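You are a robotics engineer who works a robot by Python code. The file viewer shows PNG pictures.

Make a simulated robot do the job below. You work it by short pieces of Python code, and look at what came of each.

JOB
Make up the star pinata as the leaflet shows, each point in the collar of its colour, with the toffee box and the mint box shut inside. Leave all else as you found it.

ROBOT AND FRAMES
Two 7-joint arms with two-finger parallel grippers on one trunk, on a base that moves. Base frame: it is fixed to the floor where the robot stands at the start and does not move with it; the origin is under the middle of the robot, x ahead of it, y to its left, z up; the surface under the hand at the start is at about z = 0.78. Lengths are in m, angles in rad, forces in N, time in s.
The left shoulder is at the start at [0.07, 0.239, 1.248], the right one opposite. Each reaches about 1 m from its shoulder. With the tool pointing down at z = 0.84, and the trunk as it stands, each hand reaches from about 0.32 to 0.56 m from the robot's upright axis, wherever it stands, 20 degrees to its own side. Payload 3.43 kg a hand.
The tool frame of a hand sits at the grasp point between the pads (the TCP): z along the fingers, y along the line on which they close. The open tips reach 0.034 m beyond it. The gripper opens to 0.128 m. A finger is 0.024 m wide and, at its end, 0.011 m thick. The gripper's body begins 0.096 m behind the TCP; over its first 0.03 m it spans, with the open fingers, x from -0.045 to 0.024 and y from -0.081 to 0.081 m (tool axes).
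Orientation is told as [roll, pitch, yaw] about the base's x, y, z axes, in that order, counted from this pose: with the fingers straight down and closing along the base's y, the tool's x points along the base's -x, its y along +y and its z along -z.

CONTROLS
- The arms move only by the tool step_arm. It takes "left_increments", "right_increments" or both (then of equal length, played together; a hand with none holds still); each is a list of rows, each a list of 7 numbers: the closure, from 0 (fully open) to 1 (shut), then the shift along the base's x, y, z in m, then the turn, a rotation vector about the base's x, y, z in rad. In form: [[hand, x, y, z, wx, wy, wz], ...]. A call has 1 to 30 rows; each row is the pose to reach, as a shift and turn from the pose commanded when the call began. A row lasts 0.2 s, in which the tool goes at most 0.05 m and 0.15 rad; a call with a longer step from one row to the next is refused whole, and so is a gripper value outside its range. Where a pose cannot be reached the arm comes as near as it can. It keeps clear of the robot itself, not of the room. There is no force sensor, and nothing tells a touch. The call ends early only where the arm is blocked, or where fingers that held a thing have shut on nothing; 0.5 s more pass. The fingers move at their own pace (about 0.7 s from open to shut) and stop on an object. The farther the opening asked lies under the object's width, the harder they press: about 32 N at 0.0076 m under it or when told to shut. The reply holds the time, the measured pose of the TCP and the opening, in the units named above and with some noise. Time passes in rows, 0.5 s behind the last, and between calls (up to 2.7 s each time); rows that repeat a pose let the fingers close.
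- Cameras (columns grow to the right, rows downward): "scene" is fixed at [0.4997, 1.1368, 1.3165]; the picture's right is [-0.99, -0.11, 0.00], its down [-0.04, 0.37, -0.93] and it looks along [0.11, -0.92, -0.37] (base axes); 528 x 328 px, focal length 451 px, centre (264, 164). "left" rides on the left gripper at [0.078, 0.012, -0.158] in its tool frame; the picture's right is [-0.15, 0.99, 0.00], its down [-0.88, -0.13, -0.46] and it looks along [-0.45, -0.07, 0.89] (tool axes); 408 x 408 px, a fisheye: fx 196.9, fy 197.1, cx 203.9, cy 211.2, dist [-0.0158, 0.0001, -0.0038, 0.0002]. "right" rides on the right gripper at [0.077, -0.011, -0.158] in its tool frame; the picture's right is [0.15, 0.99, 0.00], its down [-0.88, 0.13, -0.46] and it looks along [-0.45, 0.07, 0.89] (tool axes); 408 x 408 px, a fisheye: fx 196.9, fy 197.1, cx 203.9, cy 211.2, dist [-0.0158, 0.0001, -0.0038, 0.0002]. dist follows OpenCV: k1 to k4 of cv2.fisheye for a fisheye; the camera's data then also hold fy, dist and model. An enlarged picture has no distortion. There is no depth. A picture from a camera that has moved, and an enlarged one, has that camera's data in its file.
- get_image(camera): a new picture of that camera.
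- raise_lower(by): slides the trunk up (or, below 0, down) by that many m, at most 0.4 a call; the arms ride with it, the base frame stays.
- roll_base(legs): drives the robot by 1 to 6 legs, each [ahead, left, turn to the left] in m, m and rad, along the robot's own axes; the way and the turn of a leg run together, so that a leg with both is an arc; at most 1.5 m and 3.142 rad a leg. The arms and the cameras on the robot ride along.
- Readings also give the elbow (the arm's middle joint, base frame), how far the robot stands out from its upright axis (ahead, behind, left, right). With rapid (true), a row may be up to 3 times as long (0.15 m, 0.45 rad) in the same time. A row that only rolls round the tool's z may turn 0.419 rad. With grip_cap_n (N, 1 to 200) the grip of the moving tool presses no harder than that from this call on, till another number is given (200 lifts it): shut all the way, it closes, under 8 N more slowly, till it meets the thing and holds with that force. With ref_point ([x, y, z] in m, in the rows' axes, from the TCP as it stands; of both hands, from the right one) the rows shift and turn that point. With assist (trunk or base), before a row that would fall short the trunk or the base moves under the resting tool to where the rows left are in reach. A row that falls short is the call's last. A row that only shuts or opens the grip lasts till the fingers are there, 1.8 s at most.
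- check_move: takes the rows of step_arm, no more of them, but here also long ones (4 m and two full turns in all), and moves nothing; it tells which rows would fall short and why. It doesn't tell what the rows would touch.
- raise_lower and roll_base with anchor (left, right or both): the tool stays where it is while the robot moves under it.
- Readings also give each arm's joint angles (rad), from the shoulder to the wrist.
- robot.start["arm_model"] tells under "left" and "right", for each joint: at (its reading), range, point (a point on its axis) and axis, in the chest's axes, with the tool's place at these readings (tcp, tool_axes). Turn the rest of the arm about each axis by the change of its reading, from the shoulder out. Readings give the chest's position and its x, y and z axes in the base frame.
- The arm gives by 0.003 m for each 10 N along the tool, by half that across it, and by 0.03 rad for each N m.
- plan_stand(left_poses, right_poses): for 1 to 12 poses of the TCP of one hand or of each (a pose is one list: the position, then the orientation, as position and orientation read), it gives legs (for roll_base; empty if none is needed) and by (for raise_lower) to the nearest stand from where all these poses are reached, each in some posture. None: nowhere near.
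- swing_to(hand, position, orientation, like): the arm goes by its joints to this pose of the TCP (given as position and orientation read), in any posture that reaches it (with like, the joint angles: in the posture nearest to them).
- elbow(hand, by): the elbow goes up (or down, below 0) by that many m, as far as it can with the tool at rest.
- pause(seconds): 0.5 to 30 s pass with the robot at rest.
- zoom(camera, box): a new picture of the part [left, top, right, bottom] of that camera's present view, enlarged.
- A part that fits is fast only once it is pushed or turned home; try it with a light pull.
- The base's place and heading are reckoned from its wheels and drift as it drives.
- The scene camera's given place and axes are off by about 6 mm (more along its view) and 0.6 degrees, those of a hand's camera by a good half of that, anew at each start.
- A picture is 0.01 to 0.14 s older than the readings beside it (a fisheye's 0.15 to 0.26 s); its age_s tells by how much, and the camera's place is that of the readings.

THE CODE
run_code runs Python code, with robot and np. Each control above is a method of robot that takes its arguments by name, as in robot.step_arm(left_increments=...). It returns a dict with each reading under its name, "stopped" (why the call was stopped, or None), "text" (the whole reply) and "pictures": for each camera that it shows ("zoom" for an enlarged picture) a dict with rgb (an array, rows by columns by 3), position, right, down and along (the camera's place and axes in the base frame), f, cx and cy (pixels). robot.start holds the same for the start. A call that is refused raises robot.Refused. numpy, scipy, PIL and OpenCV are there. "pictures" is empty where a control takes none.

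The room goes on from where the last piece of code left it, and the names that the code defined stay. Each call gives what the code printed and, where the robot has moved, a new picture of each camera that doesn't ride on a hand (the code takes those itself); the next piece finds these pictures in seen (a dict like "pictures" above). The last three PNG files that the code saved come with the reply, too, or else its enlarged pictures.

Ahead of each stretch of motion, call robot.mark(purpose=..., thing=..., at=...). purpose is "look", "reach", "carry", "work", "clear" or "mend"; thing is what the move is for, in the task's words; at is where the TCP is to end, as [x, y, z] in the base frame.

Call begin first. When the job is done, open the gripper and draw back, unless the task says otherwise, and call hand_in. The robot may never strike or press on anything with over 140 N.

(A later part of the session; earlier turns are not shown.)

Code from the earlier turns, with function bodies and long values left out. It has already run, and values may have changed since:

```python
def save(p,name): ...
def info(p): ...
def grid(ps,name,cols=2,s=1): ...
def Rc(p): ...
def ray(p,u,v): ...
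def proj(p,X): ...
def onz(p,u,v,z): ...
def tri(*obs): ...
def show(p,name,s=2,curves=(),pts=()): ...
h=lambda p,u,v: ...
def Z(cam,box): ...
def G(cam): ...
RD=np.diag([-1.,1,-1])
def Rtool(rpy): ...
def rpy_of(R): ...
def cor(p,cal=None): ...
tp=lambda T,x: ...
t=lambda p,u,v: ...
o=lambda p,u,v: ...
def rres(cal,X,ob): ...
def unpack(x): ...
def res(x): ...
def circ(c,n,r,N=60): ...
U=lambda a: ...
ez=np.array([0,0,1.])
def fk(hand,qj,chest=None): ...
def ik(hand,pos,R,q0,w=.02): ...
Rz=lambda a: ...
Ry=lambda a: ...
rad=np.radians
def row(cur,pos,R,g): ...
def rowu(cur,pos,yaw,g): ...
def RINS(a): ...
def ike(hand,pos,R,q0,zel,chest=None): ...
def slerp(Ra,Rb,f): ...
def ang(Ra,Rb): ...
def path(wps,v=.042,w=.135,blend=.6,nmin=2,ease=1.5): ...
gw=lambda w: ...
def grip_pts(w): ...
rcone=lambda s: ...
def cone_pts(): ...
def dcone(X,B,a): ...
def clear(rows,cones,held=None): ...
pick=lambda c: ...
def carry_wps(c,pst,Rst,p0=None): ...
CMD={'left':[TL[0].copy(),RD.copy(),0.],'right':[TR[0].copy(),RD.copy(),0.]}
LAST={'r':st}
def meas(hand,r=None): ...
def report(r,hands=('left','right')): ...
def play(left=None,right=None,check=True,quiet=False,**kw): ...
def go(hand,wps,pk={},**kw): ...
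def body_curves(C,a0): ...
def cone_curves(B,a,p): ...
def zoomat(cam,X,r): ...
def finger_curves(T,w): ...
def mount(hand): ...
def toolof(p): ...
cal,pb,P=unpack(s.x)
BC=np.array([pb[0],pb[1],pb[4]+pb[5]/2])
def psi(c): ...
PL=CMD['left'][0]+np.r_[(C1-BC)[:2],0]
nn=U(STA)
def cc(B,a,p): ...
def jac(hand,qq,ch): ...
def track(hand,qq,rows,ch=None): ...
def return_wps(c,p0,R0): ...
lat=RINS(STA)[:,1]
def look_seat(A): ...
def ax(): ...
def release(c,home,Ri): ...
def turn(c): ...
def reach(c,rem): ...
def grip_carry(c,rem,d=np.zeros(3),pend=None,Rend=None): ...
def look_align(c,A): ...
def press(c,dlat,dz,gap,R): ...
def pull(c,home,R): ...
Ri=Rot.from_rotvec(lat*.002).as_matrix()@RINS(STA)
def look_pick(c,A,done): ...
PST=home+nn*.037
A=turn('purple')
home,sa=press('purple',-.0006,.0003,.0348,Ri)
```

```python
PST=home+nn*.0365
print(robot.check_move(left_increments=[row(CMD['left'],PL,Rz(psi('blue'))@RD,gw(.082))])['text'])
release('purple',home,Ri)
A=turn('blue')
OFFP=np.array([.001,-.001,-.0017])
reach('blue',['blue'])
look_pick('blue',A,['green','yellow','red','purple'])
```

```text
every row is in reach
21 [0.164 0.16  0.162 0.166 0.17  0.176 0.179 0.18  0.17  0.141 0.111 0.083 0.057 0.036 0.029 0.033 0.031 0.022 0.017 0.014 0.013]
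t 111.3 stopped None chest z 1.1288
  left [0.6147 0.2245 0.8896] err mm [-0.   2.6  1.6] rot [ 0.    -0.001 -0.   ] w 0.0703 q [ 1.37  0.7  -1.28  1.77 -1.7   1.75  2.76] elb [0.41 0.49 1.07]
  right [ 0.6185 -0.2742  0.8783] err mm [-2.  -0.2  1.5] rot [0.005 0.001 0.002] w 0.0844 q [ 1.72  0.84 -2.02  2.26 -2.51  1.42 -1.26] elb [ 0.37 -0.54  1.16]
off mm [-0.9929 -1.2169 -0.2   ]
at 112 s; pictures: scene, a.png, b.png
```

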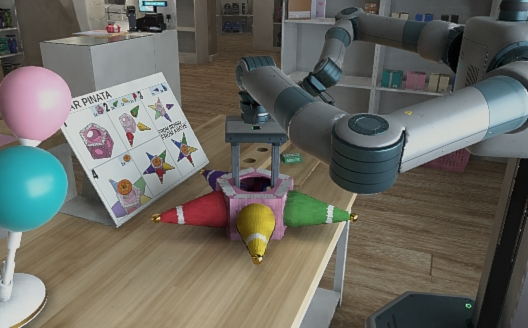

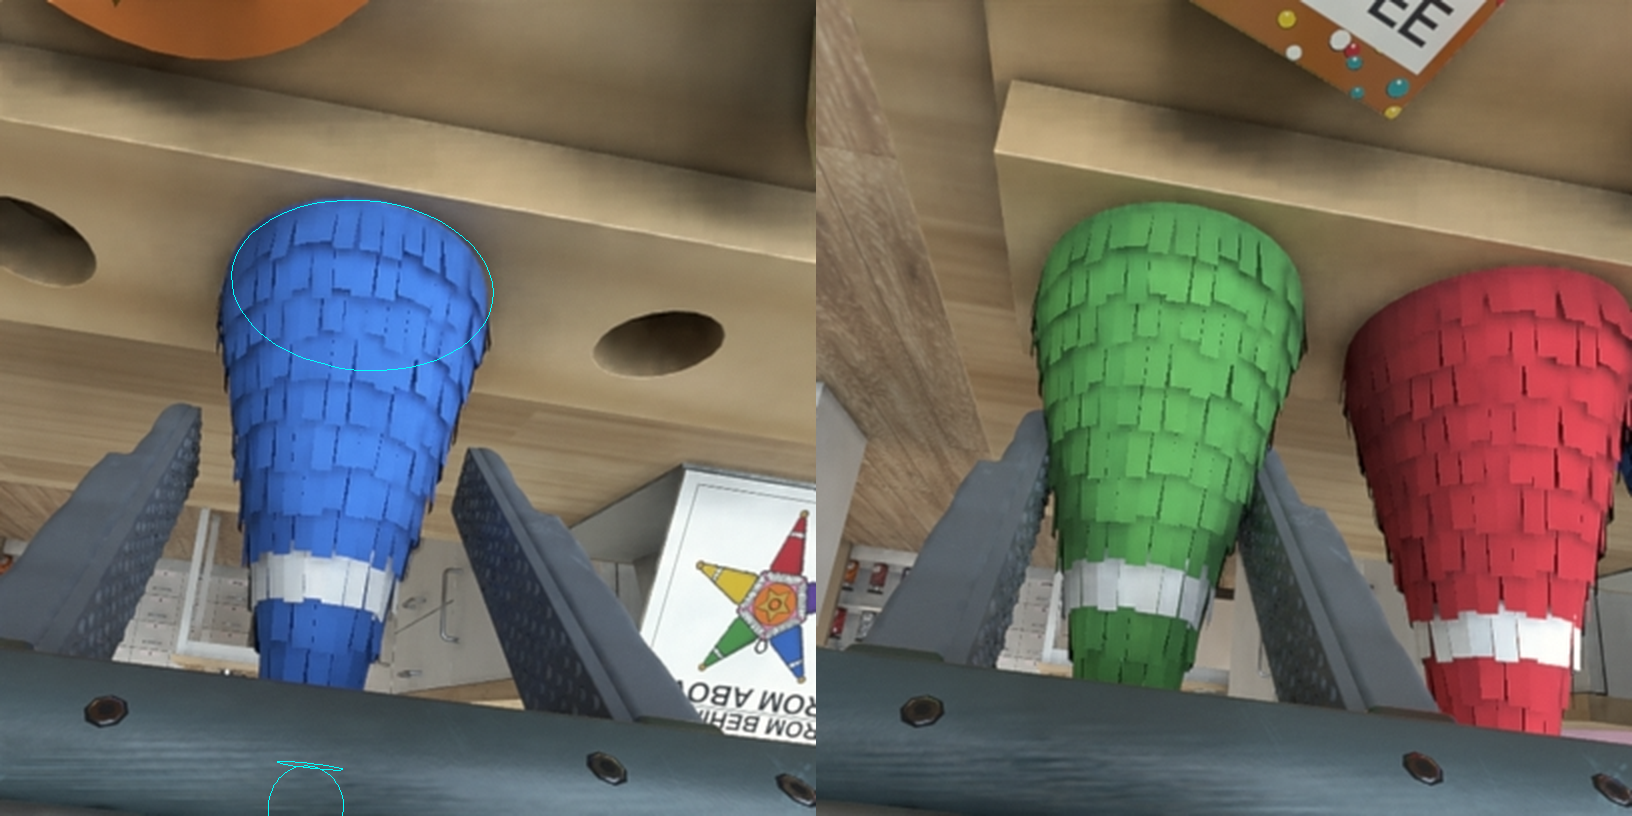

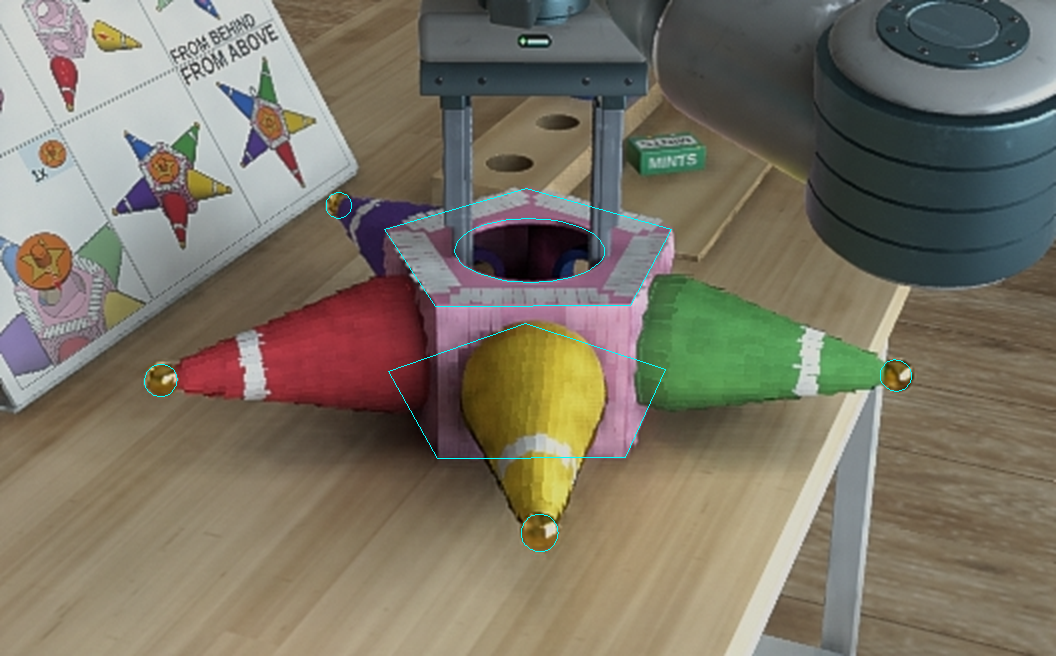

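```python
g0=grip_carry('blue',[],np.array([0,0,.0006]),PST+lat*.0015)
VA=look_align('blue',A)
```

```text
width 0.0574
23 9
elbow lowest 0.97
t 118.5 stopped None chest z 1.128
  left [0.6147 0.2245 0.8896] err mm [-0.   2.6  1.6] rot [-0.001 -0.001 -0.   ] w 0.0703 q [ 1.37  0.7  -1.28  1.77 -1.7   1.76  2.76] elb [0.41 0.49 1.07]
  right [0.5312 0.0595 0.8305] err mm [-0.5  0.2  2.6] rot [ 0.001 -0.002 -0.001] w 0.0574 q [ 1.14  0.52 -1.44  2.15 -2.34  1.    0.58] elb [ 0.42 -0.43  0.97]
axial mm: left -2.4 right 0.0 TCP distance 184.9
at 119 s; pictures: scene, a.png, b.png, c.png
```

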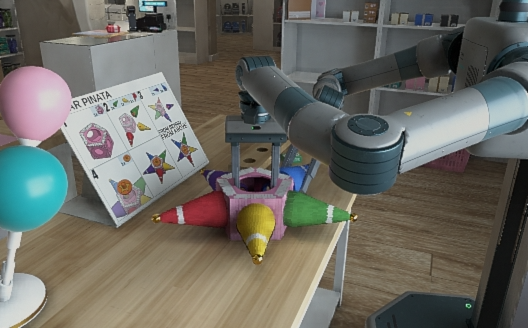

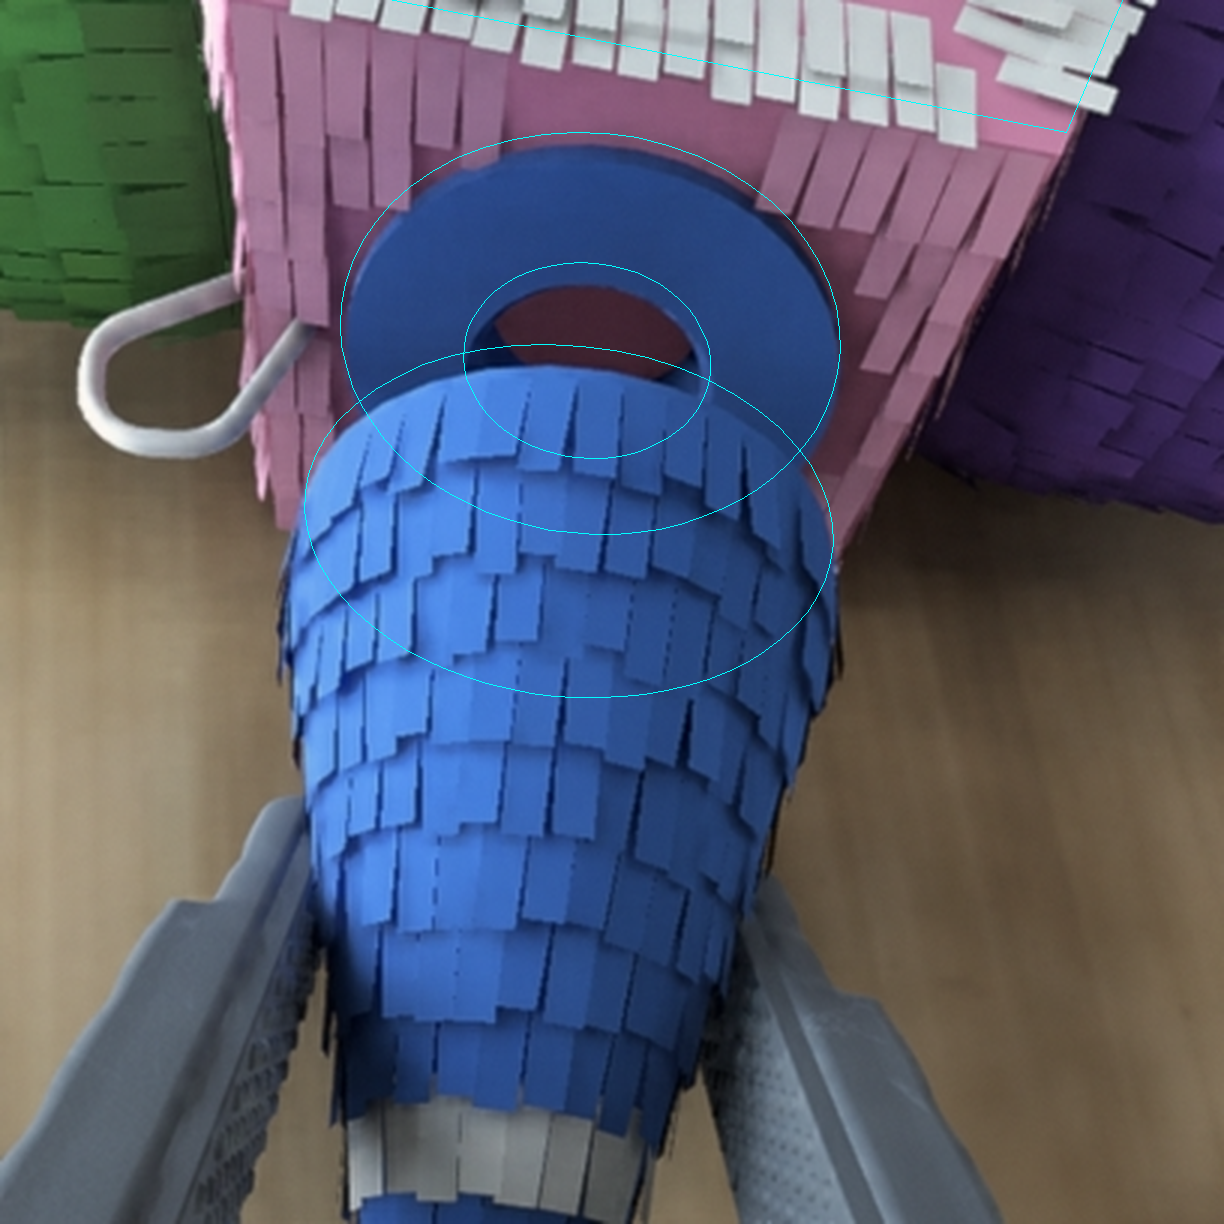

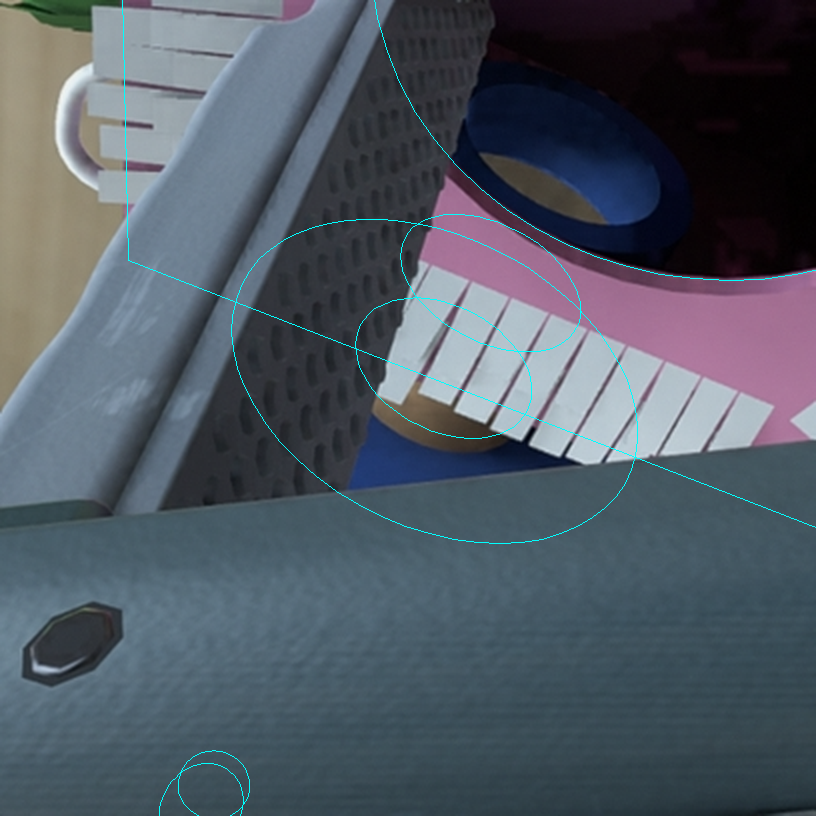

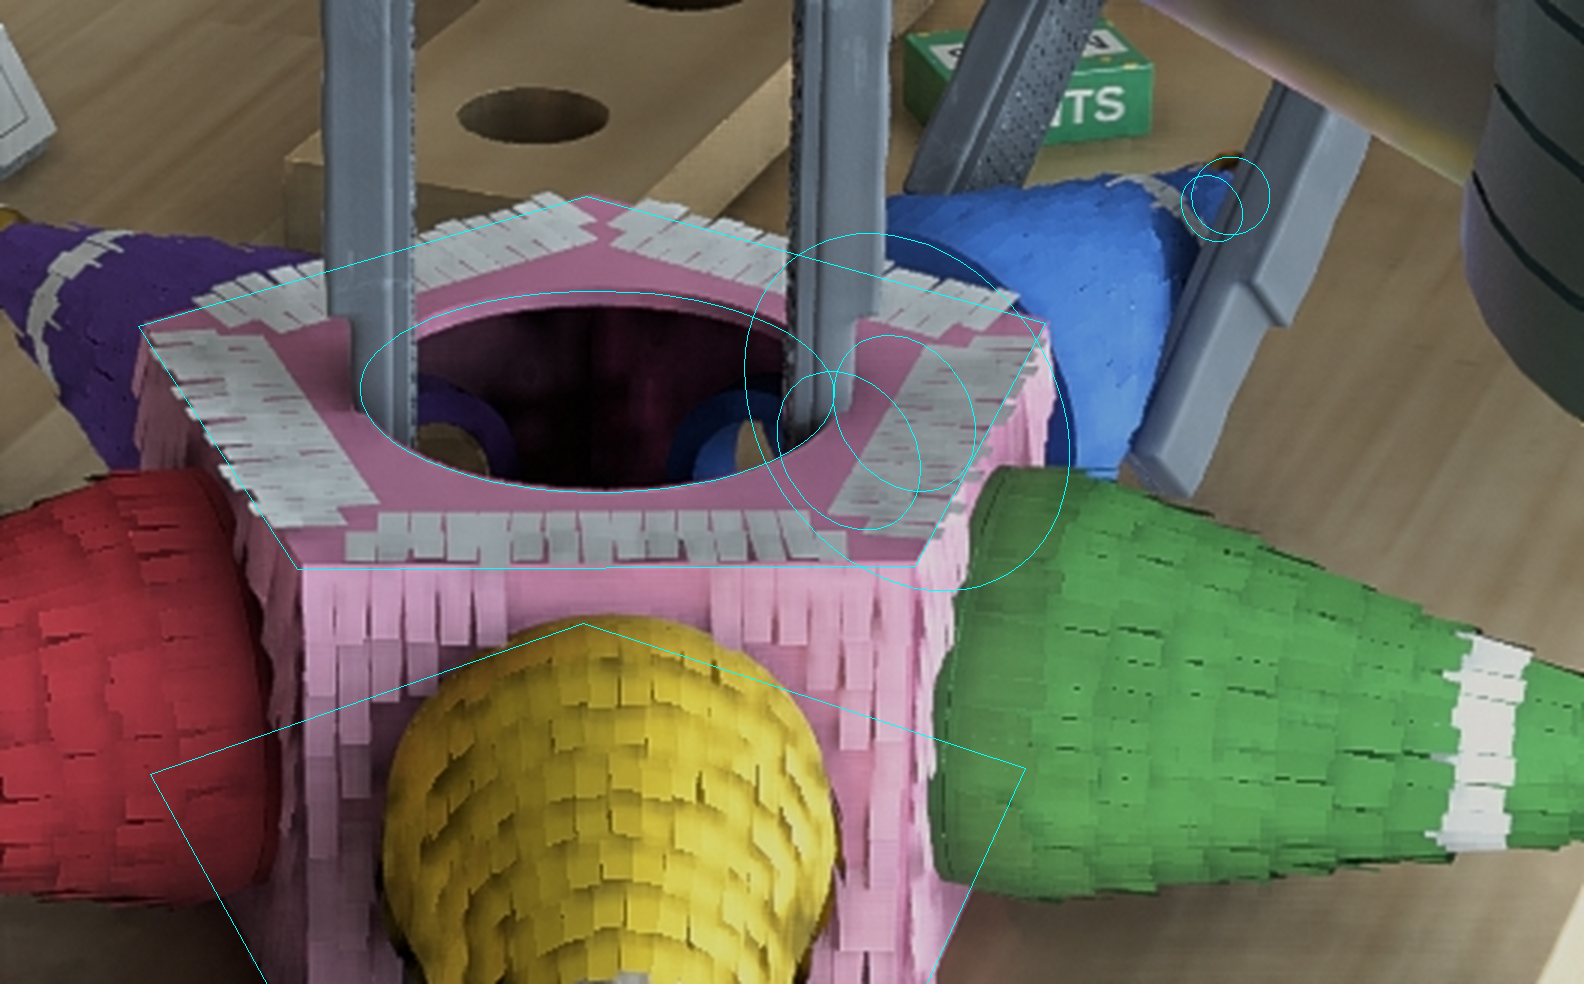

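```python
home,sa=press('blue',.0007,-.0009,.0359,Ri)
if (meas('right')[0]-meas('left')[0])@nn<.151:
    sb=pull('blue',home,Ri); grid([sa,sb],'a.png',s=2)
else: show(sa,'a.png',2)
report(LAST['r'])
```

```text
axial mm: left -2.0 right 4.1 TCP distance 147.8
axial mm: left -2.7 right -2.8 TCP distance 148.3
t 122.2 stopped None chest z 1.1282
  left [0.6143 0.2251 0.8892] err mm [-0.4  3.2  1.2] rot [-0.001 -0.002  0.005] w 0.0703 q [ 1.37  0.7  -1.28  1.77 -1.7   1.76  2.76] elb [0.42 0.49 1.07]
  right [0.5477 0.0926 0.8307] err mm [-0.1  3.2  3.7] rot [ 0.001 -0.002 -0.003] w 0.0574 q [ 1.15  0.44 -1.45  2.06 -2.34  1.    0.58] elb [ 0.44 -0.39  0.97]
at 122 s; pictures: scene, a.png
```

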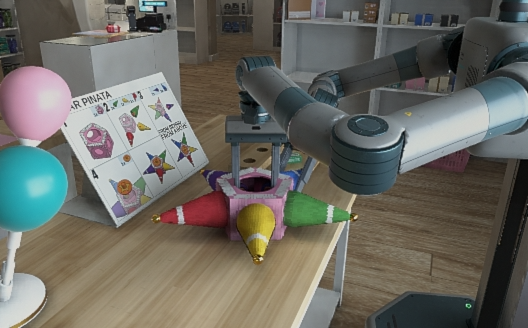

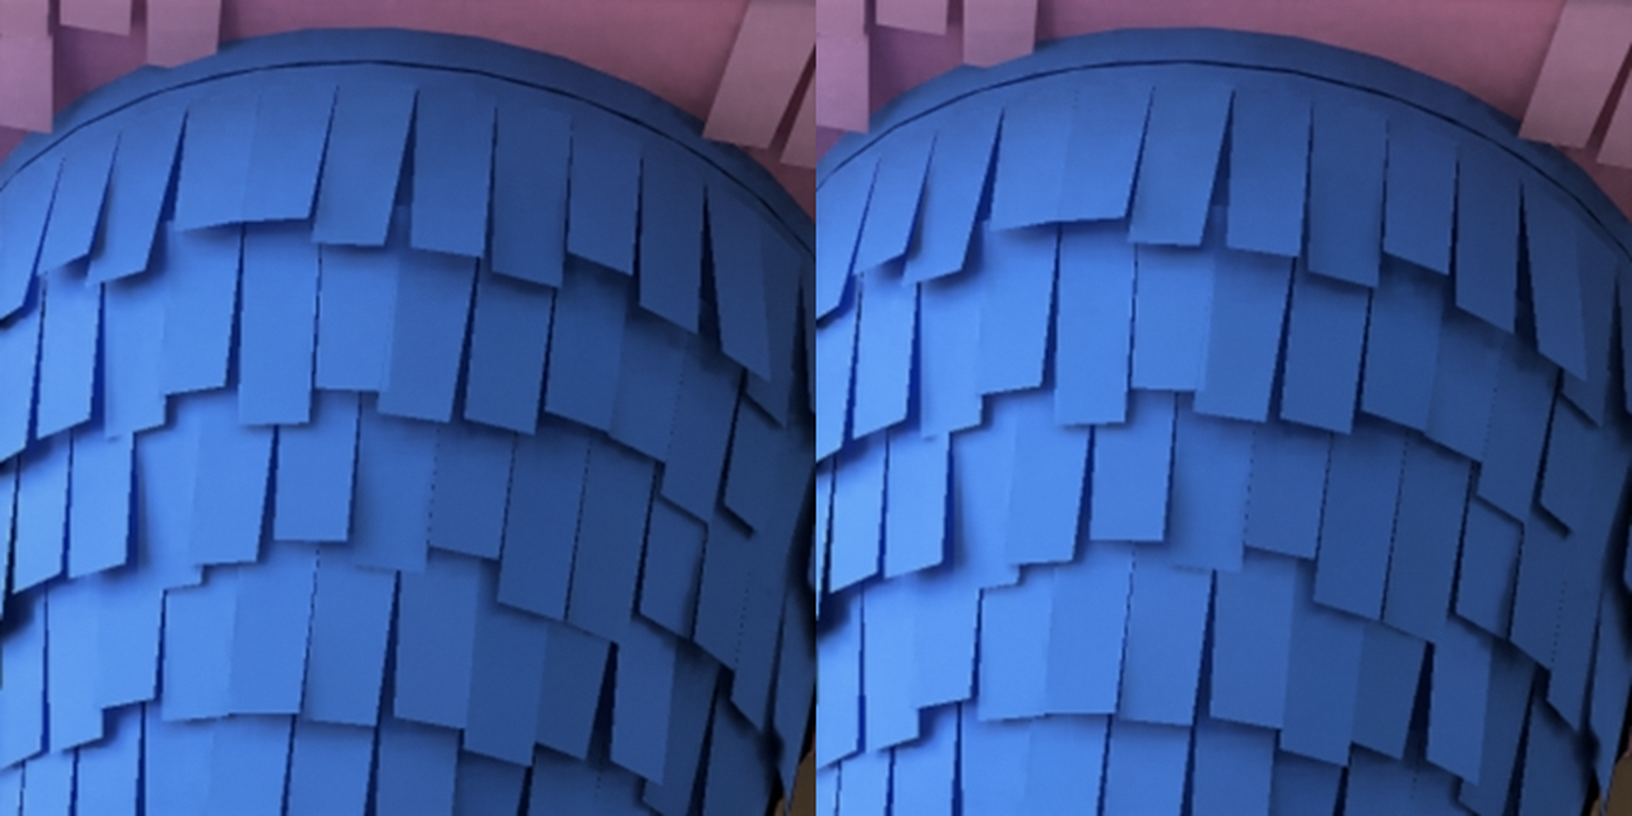

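```python
grid([Z('scene',[170,135,200,165]),Z('scene',[143,148,173,178])],'a.png',s=1.5)
TOF=np.mean([P[k] for k in('t1','t2','t3','t4')],0); MIN=np.mean([P[k] for k in('m1','m2','m3','m4')],0); LID=np.mean([P[k] for k in('sa','sb','sc','sd','se')],0)
def lax(k): d=P[k+'2']-P[k+'1']+P[k+'3']-P[k+'4']; return np.arctan2(d[1],d[0])
YT,YM=lax('t')-np.pi,lax('m')-np.pi; print(TOF,MIN,LID,np.degrees([YT,YM]),[np.degrees(np.arctan2(*(P[k]-LID)[1::-1])).round(1) for k in('sa','sb','sc','sd','se')])
CB=np.array([.6138,.2235,BC[2]])
PARK=np.array([.56,.49,.98]); RPARK=Rz(rad(190))@RD
RT=Rz(YT)@RD
for up in(0,.06):
    d=ez*up
    w=[(CMD['right'][0]+ez*.06-d,Ri,.5),(np.r_[TOF[:2],.90]-d,RT,.5),(np.r_[TOF[:2],.822]-d,RT,.5),(np.r_[TOF[:2],.90]-d,RT,.5),(np.r_[CB[:2],.935]-d,RT,.5),(np.r_[CB[:2],.822]-d,RT,.5)]
    lw=[(PL+ez*.06-d,CMD['left'][1],.6)]+[(PARK-d,RPARK,.6)]*5
    print(up,robot.check_move(left_increments=[row(CMD['left'],*x) for x in lw],right_increments=[row(CMD['right'],*x) for x in w])['text'])
    Q,E=track('right',LAST['r']['right_joint angles'],path([tuple(CMD['right'])]+w)); print(Q[::4].round(2),E[::4,2].round(2))
```

```text
[ 0.4818 -0.4259  0.8045] [ 0.5521 -0.1552  0.8048] [ 0.4956 -0.2932  0.8004] [-122.7142 -157.2247] [np.float64(-172.9), np.float64(114.9), np.float64(42.6), np.float64(-28.5), np.float64(-101.4)]
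0 every row is in reach
[[ 1.17  0.46 -1.45  2.06 -2.3   0.99  0.56]
 [ 1.33  0.66 -1.42  2.2  -1.99  1.12  0.48]
 [ 1.43  0.97 -1.44  2.23 -1.69  1.28  0.22]
 [ 1.5   1.21 -1.47  2.14 -1.56  1.5  -0.08]
 [ 1.43  1.29 -1.53  2.06 -1.65  1.5  -0.22]
 [ 1.53  1.07 -1.48  2.11 -1.56  1.63  0.04]
 [ 1.56  0.68 -1.49  2.01 -1.55  1.64  0.33]
 [ 1.58  0.28 -1.5   1.71 -1.55  1.64  0.43]
 [ 1.6  -0.12 -1.5   1.21 -1.56  1.64  0.33]
 [ 1.47 -0.29 -1.59  0.93 -1.65  1.52  0.22]] [0.98 1.05 1.09 1.12 1.11 1.12 1.13 1.13 1.14 1.09]
0.06 every row is in reach
[[ 1.16  0.48 -1.46  2.07 -2.3   0.99  0.55]
 [ 1.28  0.77 -1.49  2.2  -2.    1.09  0.39]
 [ 1.37  1.05 -1.53  2.2  -1.75  1.24  0.12]
 [ 1.43  1.26 -1.57  2.08 -1.66  1.44 -0.18]
 [ 1.42  1.27 -1.58  2.06 -1.69  1.45 -0.21]
 [ 1.46  0.96 -1.56  2.09 -1.66  1.53  0.14]
 [ 1.48  0.57 -1.55  1.94 -1.65  1.57  0.37]
 [ 1.5   0.18 -1.55  1.6  -1.64  1.58  0.42]
 [ 1.52 -0.23 -1.55  1.04 -1.64  1.57  0.27]
 [ 1.37 -0.31 -1.64  0.86 -1.72  1.44  0.19]] [0.97 1.04 1.08 1.11 1.1  1.1  1.1  1.1  1.11 1.05]
at 125 s; pictures: scene, a.png
```

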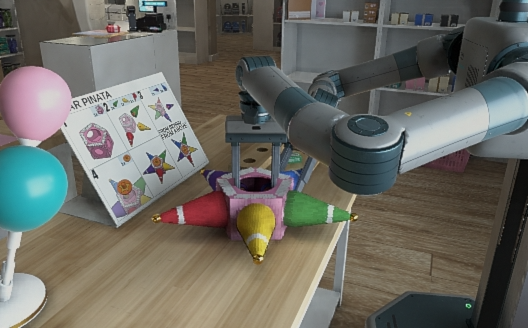

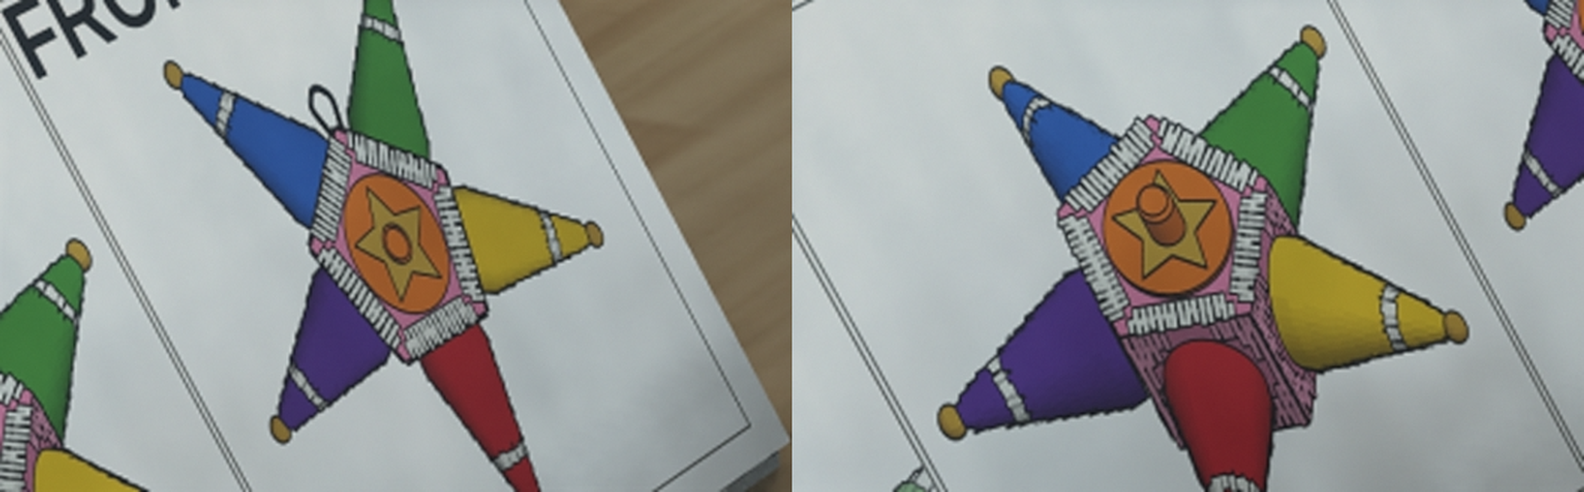

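```python
release('blue',home,Ri)
Rl=CMD['left'][1]
robot.mark(purpose='clear',thing='pinata body',at=PARK.tolist())
r=play(left=[(PL,Rl,gw(.052))]+path([(PL,Rl,gw(.052)),(PL+ez*.055,Rl,gw(.052),.6),(PARK,RPARK,0.)]))
robot.mark(purpose='reach',thing='toffee box',at=[float(TOF[0]),float(TOF[1]),.822])
r=go('right',[(np.r_[TOF[:2],.905],RT,gw(.055)),(np.r_[TOF[:2],.86],RT,gw(.055))])
def boxc(k,dz=0): return np.array([P[k+i]+ez*dz for i in '12341'])
a=zoomat('right',TOF,.08); show(cor(a),'a.png',2,[boxc('t')]+finger_curves((np.r_[meas('right')[0][:2],TOF[2]+.034],RT),.055)[::2])
b=zoomat('scene',CB,.2); cv=body_curves(CB,A)[:2]
for k in range(5):
    n=U(A+(k+.5)*2*np.pi/5); cv+=cone_curves(CB+n*.078,n,b)[2:]
show(cor(b),'b.png',2,cv)
c=zoomat('left',CB,.13); show(cor(c),'c.png',2,cv[:2])
```

```text
t 131.6 stopped None chest z 1.1298
  left [0.5605 0.4941 0.9795] err mm [ 0.5  4.1 -0.5] rot [-0.003  0.001  0.   ] w 0.1271 q [ 1.48  1.18 -1.21  1.71 -1.56  1.85  0.7 ] elb [0.26 0.62 1.12]
  right [0.5246 0.0474 0.8971] err mm [-1.5  0.7  0.7] rot [ 0.004 -0.002 -0.002] w 0.0854 q [ 1.25  0.55 -1.39  2.23 -2.22  1.07  0.62] elb [ 0.43 -0.44  1.02]
t 135.2 stopped None chest z 1.1278
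  left [0.5594 0.4921 0.9796] err mm [-0.6  2.1 -0.4] rot [-0.001  0.002  0.   ] w 0.1271 q [ 1.51  1.18 -1.24  1.71 -1.55  1.84  0.7 ] elb [0.26 0.62 1.13]
  right [ 0.4813 -0.4257  0.8628] err mm [-0.5  0.2  2.8] rot [ 0.    -0.005 -0.002] w 0.0541 q [ 1.46  1.3  -1.51  2.09 -1.63  1.54 -0.21] elb [ 0.22 -0.64  1.11]
at 135 s; pictures: scene, a.png, b.png, c.png
```

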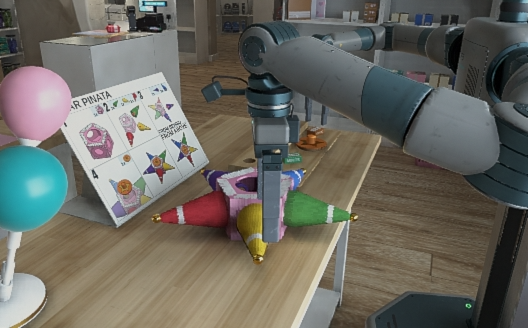

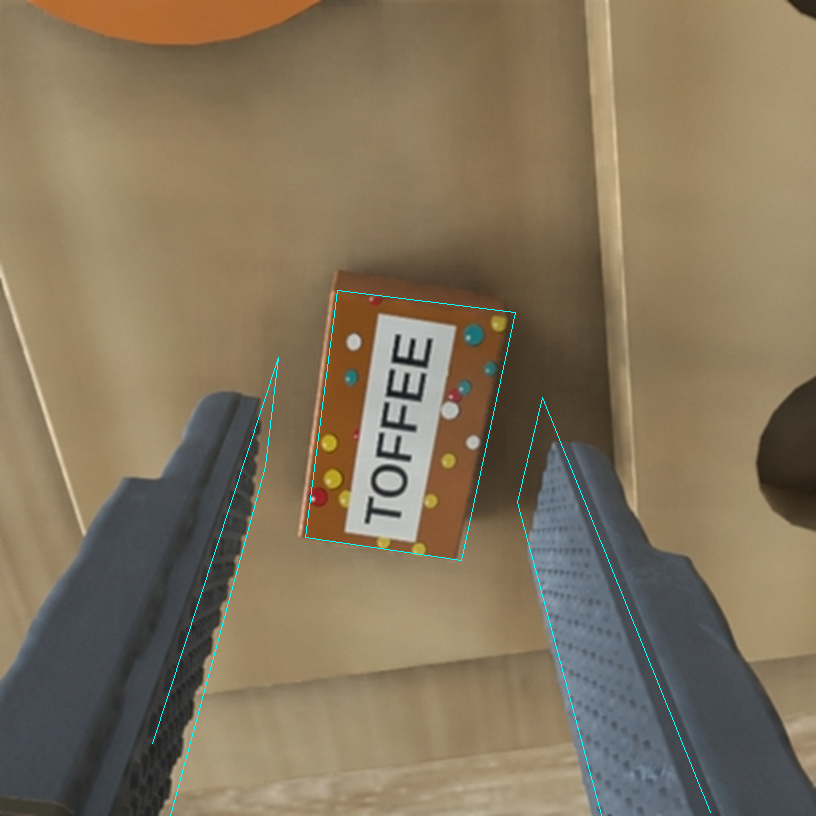

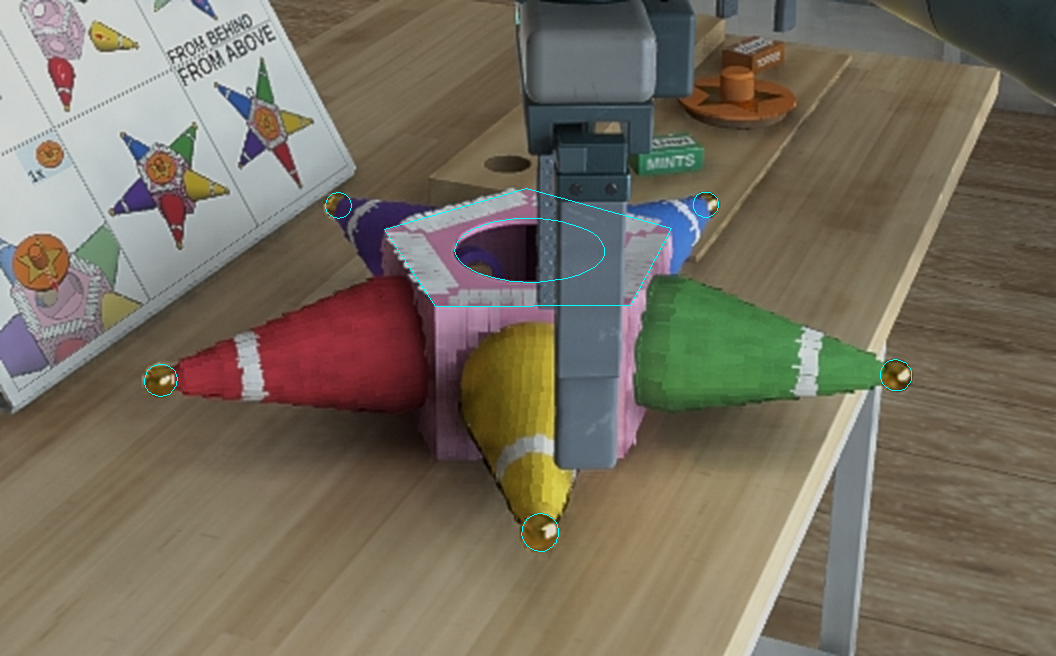

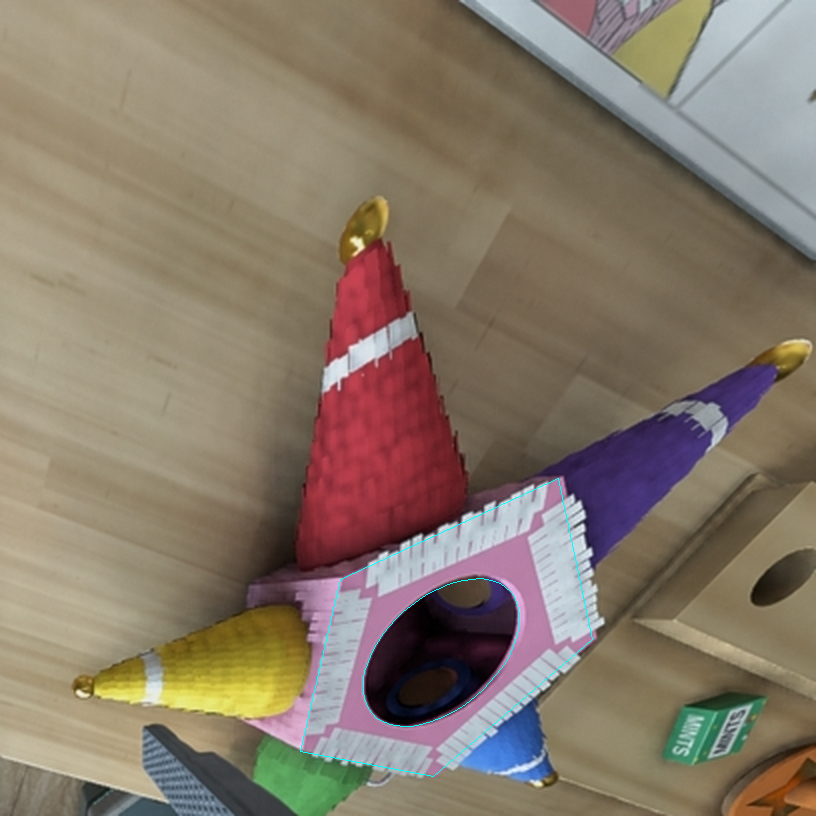

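```python
def fetch_box(name,X,R,Rend,zrel):
    pg=np.r_[X[:2],.821]
    robot.mark(purpose='reach',thing=name,at=pg.tolist())
    r=play(right=path([tuple(CMD['right']),(pg,R,gw(.055),.5)])+[(pg,R,1)],grip_cap_n=15); 
    assert .03<r['right_grip_width']<.04
    zg=meas('right')[0][2]
    robot.mark(purpose='carry',thing=name,at=[float(CB[0]),float(CB[1]),zrel])
    d=CB-pg; d[2]=0; d/=np.linalg.norm(d)
    go('right',[(pg+ez*.05,R,1,.7),(np.r_[pg[:2],.925]+d*.07,slerp(R,Rend,.15),1),(np.r_[CB[:2],.945]-d*.08,Rend,1),(np.r_[CB[:2],.932],Rend,1,.7)])
    return zg
def look_hole():
    a=zoomat('right',CB+ez*.05,.08); T=meas('right'); cv=body_curves(CB,A)[:2]
    show(cor(a),'a.png',2,cv+[circ(np.r_[T[0][:2],.8795],ez,.041)])
    c=zoomat('left',CB+ez*.06,.08); show(cor(c),'b.png',2,cv+finger_curves(T,LAST['r']['right_grip_width'])[::2])
    print('off mm',(T[0]-CB)*1e3)
zg=fetch_box('toffee box',TOF,RT,RT,.822); look_hole()
```

```text
t 138.3 stopped None chest z 1.1278
  left [0.5594 0.4921 0.9795] err mm [-0.6  2.1 -0.5] rot [-0.001  0.002  0.   ] w 0.1271 q [ 1.51  1.18 -1.24  1.71 -1.55  1.84  0.7 ] elb [0.26 0.62 1.13]
  right [ 0.4811 -0.4261  0.8231] err mm [-0.7 -0.2  2.1] rot [ 0.001  0.002 -0.001] w 0.0353 q [ 1.38  1.28 -1.54  2.07 -1.69  1.46 -0.21] elb [ 0.22 -0.64  1.1 ]
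t 142.9 stopped None chest z 1.1285
  left [0.5604 0.4924 0.9796] err mm [ 0.4  2.4 -0.4] rot [-0.001  0.002  0.   ] w 0.1271 q [ 1.51  1.18 -1.24  1.72 -1.55  1.84  0.7 ] elb [0.26 0.62 1.13]
  right [0.614  0.2246 0.9331] err mm [0.2 1.1 1.1] rot [-0.002 -0.003 -0.001] w 0.0353 q [ 1.62 -0.29 -1.5   0.96 -1.57  1.64  0.25] elb [ 0.47 -0.09  1.15]
off mm [  0.2      1.1    103.0553]
at 143 s; pictures: scene, a.png, b.png
```

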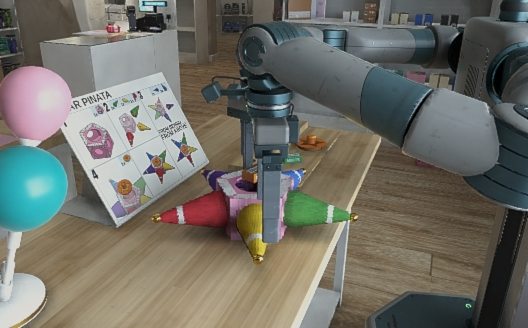

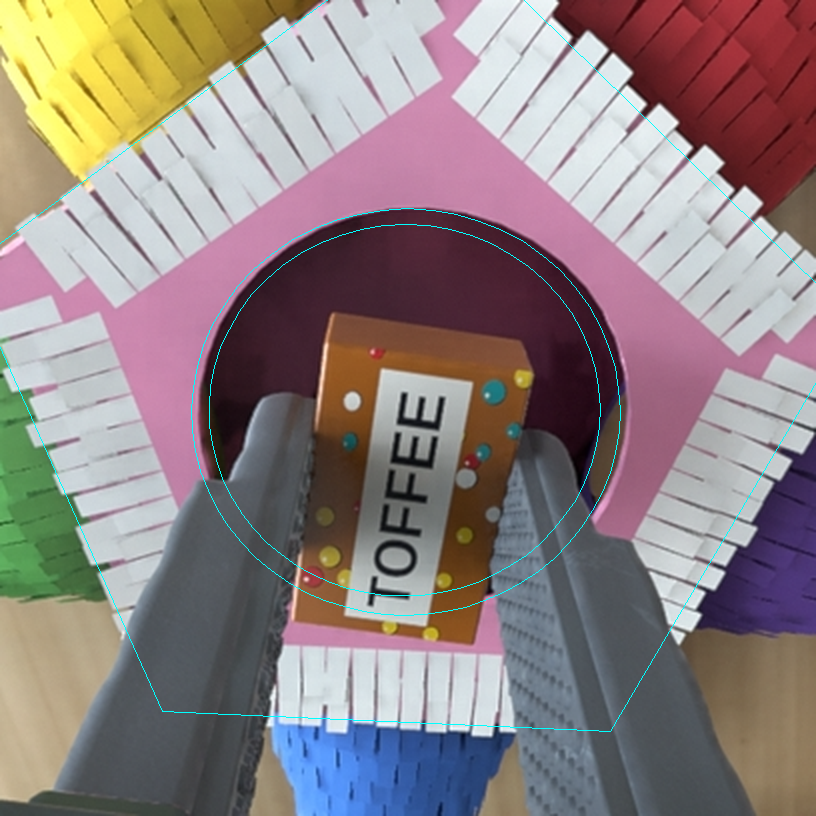

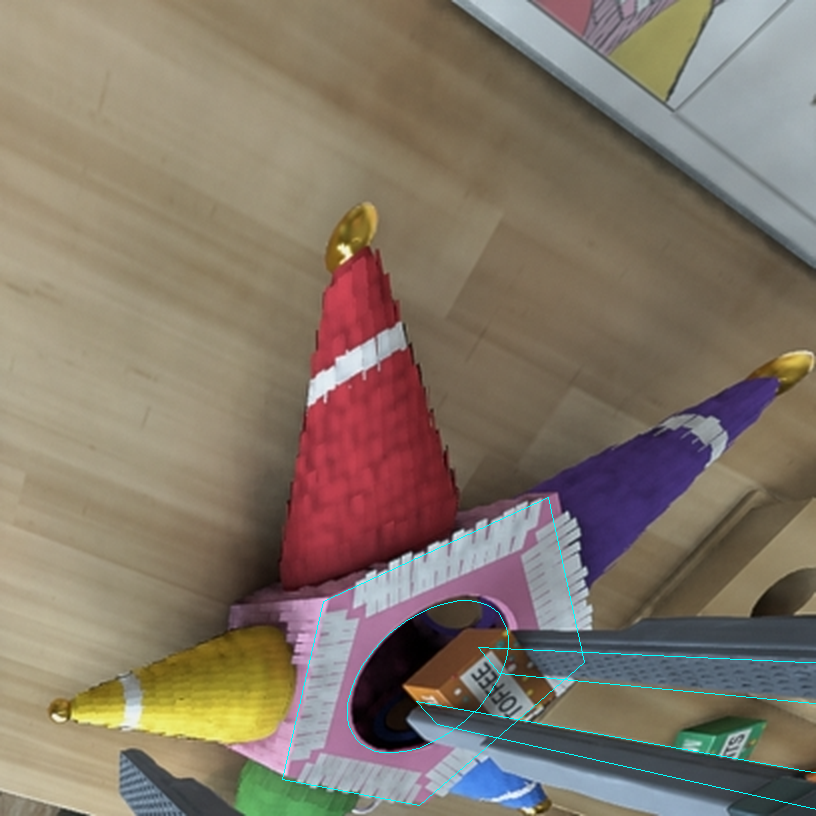

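```python
HC=CB+RT[:,1]*.0014; HC[2]=0
robot.mark(purpose='carry',thing='toffee box',at=(HC+ez*.823).tolist())
r=go('right',[(HC+ez*.91,RT,1,.5),(HC+ez*.823,RT,1,.45)])
a=zoomat('right',CB+ez*.02,.08); show(cor(a),'a.png',2,body_curves(CB,A)[:2])
c=zoomat('left',CB+ez*.05,.05); show(cor(c),'b.png',2,body_curves(CB,A)[:2])
```

```text
t 145.9 stopped None chest z 1.1285
  left [0.5604 0.4926 0.9795] err mm [ 0.4  2.6 -0.5] rot [-0.003  0.001  0.   ] w 0.1271 q [ 1.51  1.19 -1.24  1.72 -1.55  1.84  0.7 ] elb [0.26 0.62 1.13]
  right [0.6136 0.2228 0.8248] err mm [-1.4  0.1  1.8] rot [-0.002 -0.003 -0.001] w 0.0353 q [ 1.47 -0.28 -1.6   0.95 -1.66  1.51  0.24] elb [ 0.47 -0.09  1.09]
at 146 s; pictures: scene, a.png, b.png
```

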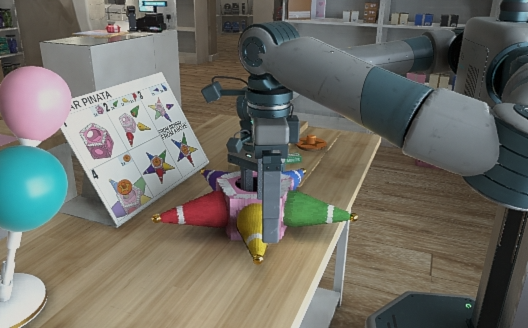

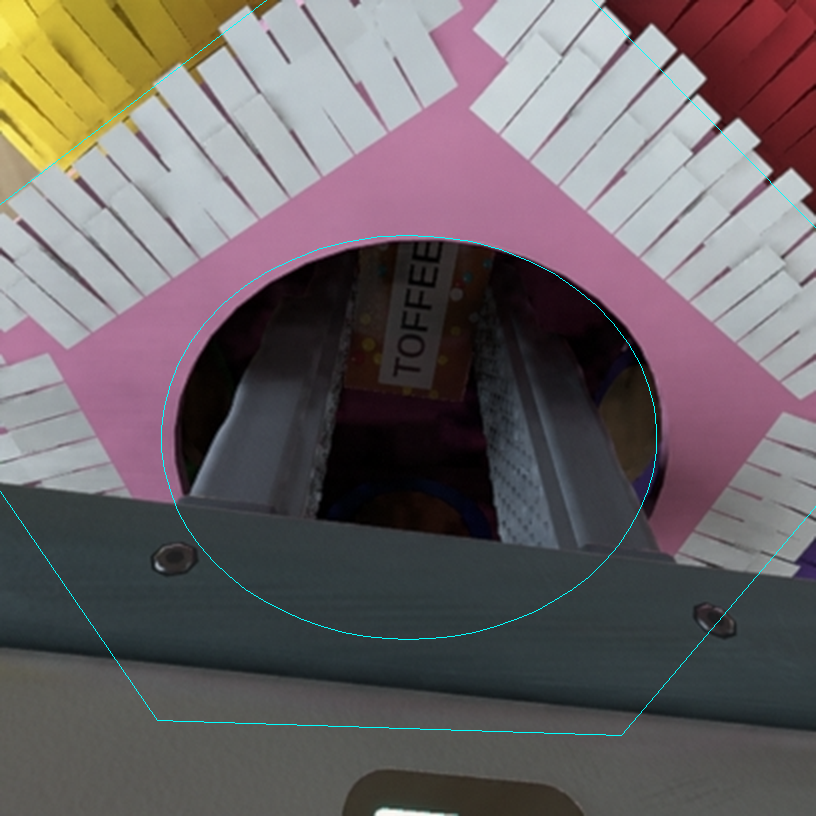

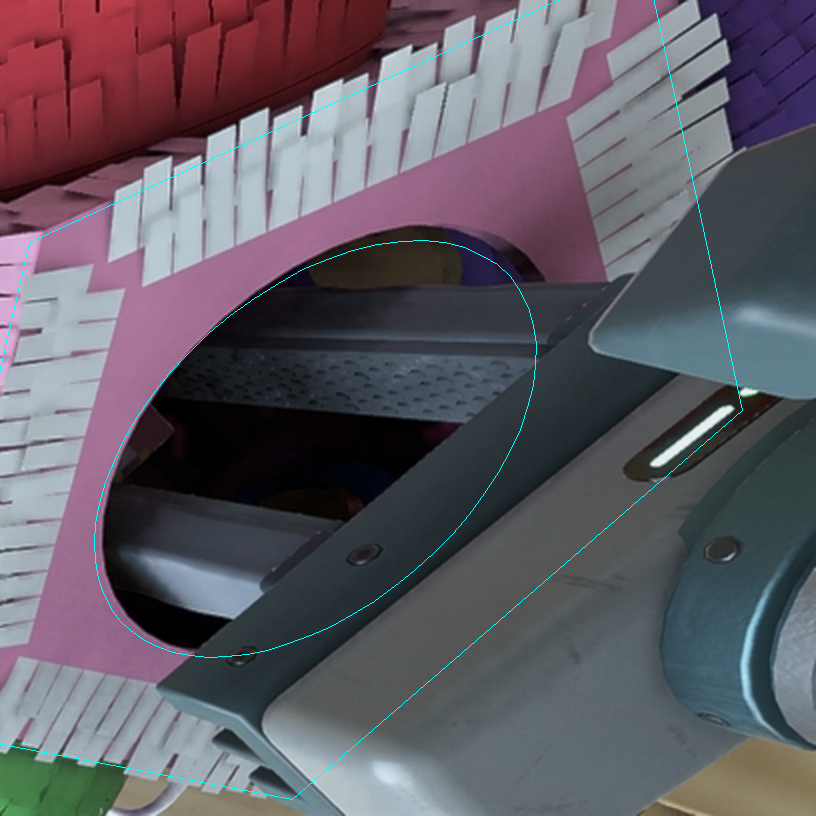

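```python
def leave_box(name):
    p,R,_=CMD['right']; g=gw(.043); pe=np.r_[p[:2],.93]
    robot.mark(purpose='clear',thing=name,at=pe.tolist())
    play(right=[(p,R,g)]+path([(p,R,g),(pe,R,g,.6)]),quiet=True)
    a=zoomat('right',CB+ez*.02,.07); show(cor(a),'b.png',2,body_curves(CB,A)[:2]); return a
in1=leave_box('toffee box')
RM=Rz(YM)@RD
robot.mark(purpose='reach',thing='mint box',at=[float(MIN[0]),float(MIN[1]),.822])
r=go('right',[(np.r_[MIN[:2],.915]+np.array([.008,.05,0]),RM,gw(.055)),(np.r_[MIN[:2],.89],RM,gw(.055)),(np.r_[MIN[:2],.86],RM,gw(.055))])
a=zoomat('right',MIN,.08); show(cor(a),'a.png',2,[boxc('m')]+finger_curves((np.r_[meas('right')[0][:2],MIN[2]+.034],RM),.055)[::2])
```

```text
t 151.2 stopped None chest z 1.1289
  left [0.5603 0.4926 0.9795] err mm [ 0.3  2.6 -0.5] rot [-0.003  0.001  0.   ] w 0.1271 q [ 1.51  1.19 -1.24  1.71 -1.55  1.84  0.7 ] elb [0.26 0.63 1.13]
  right [ 0.5502 -0.1544  0.8625] err mm [-1.9  0.8  2.5] rot [ 0.001 -0.005  0.004] w 0.0551 q [ 1.49  0.65 -1.54  1.97 -1.65  1.57  0.92] elb [ 0.42 -0.47  1.1 ]
at 151 s; pictures: scene, b.png, a.png
```

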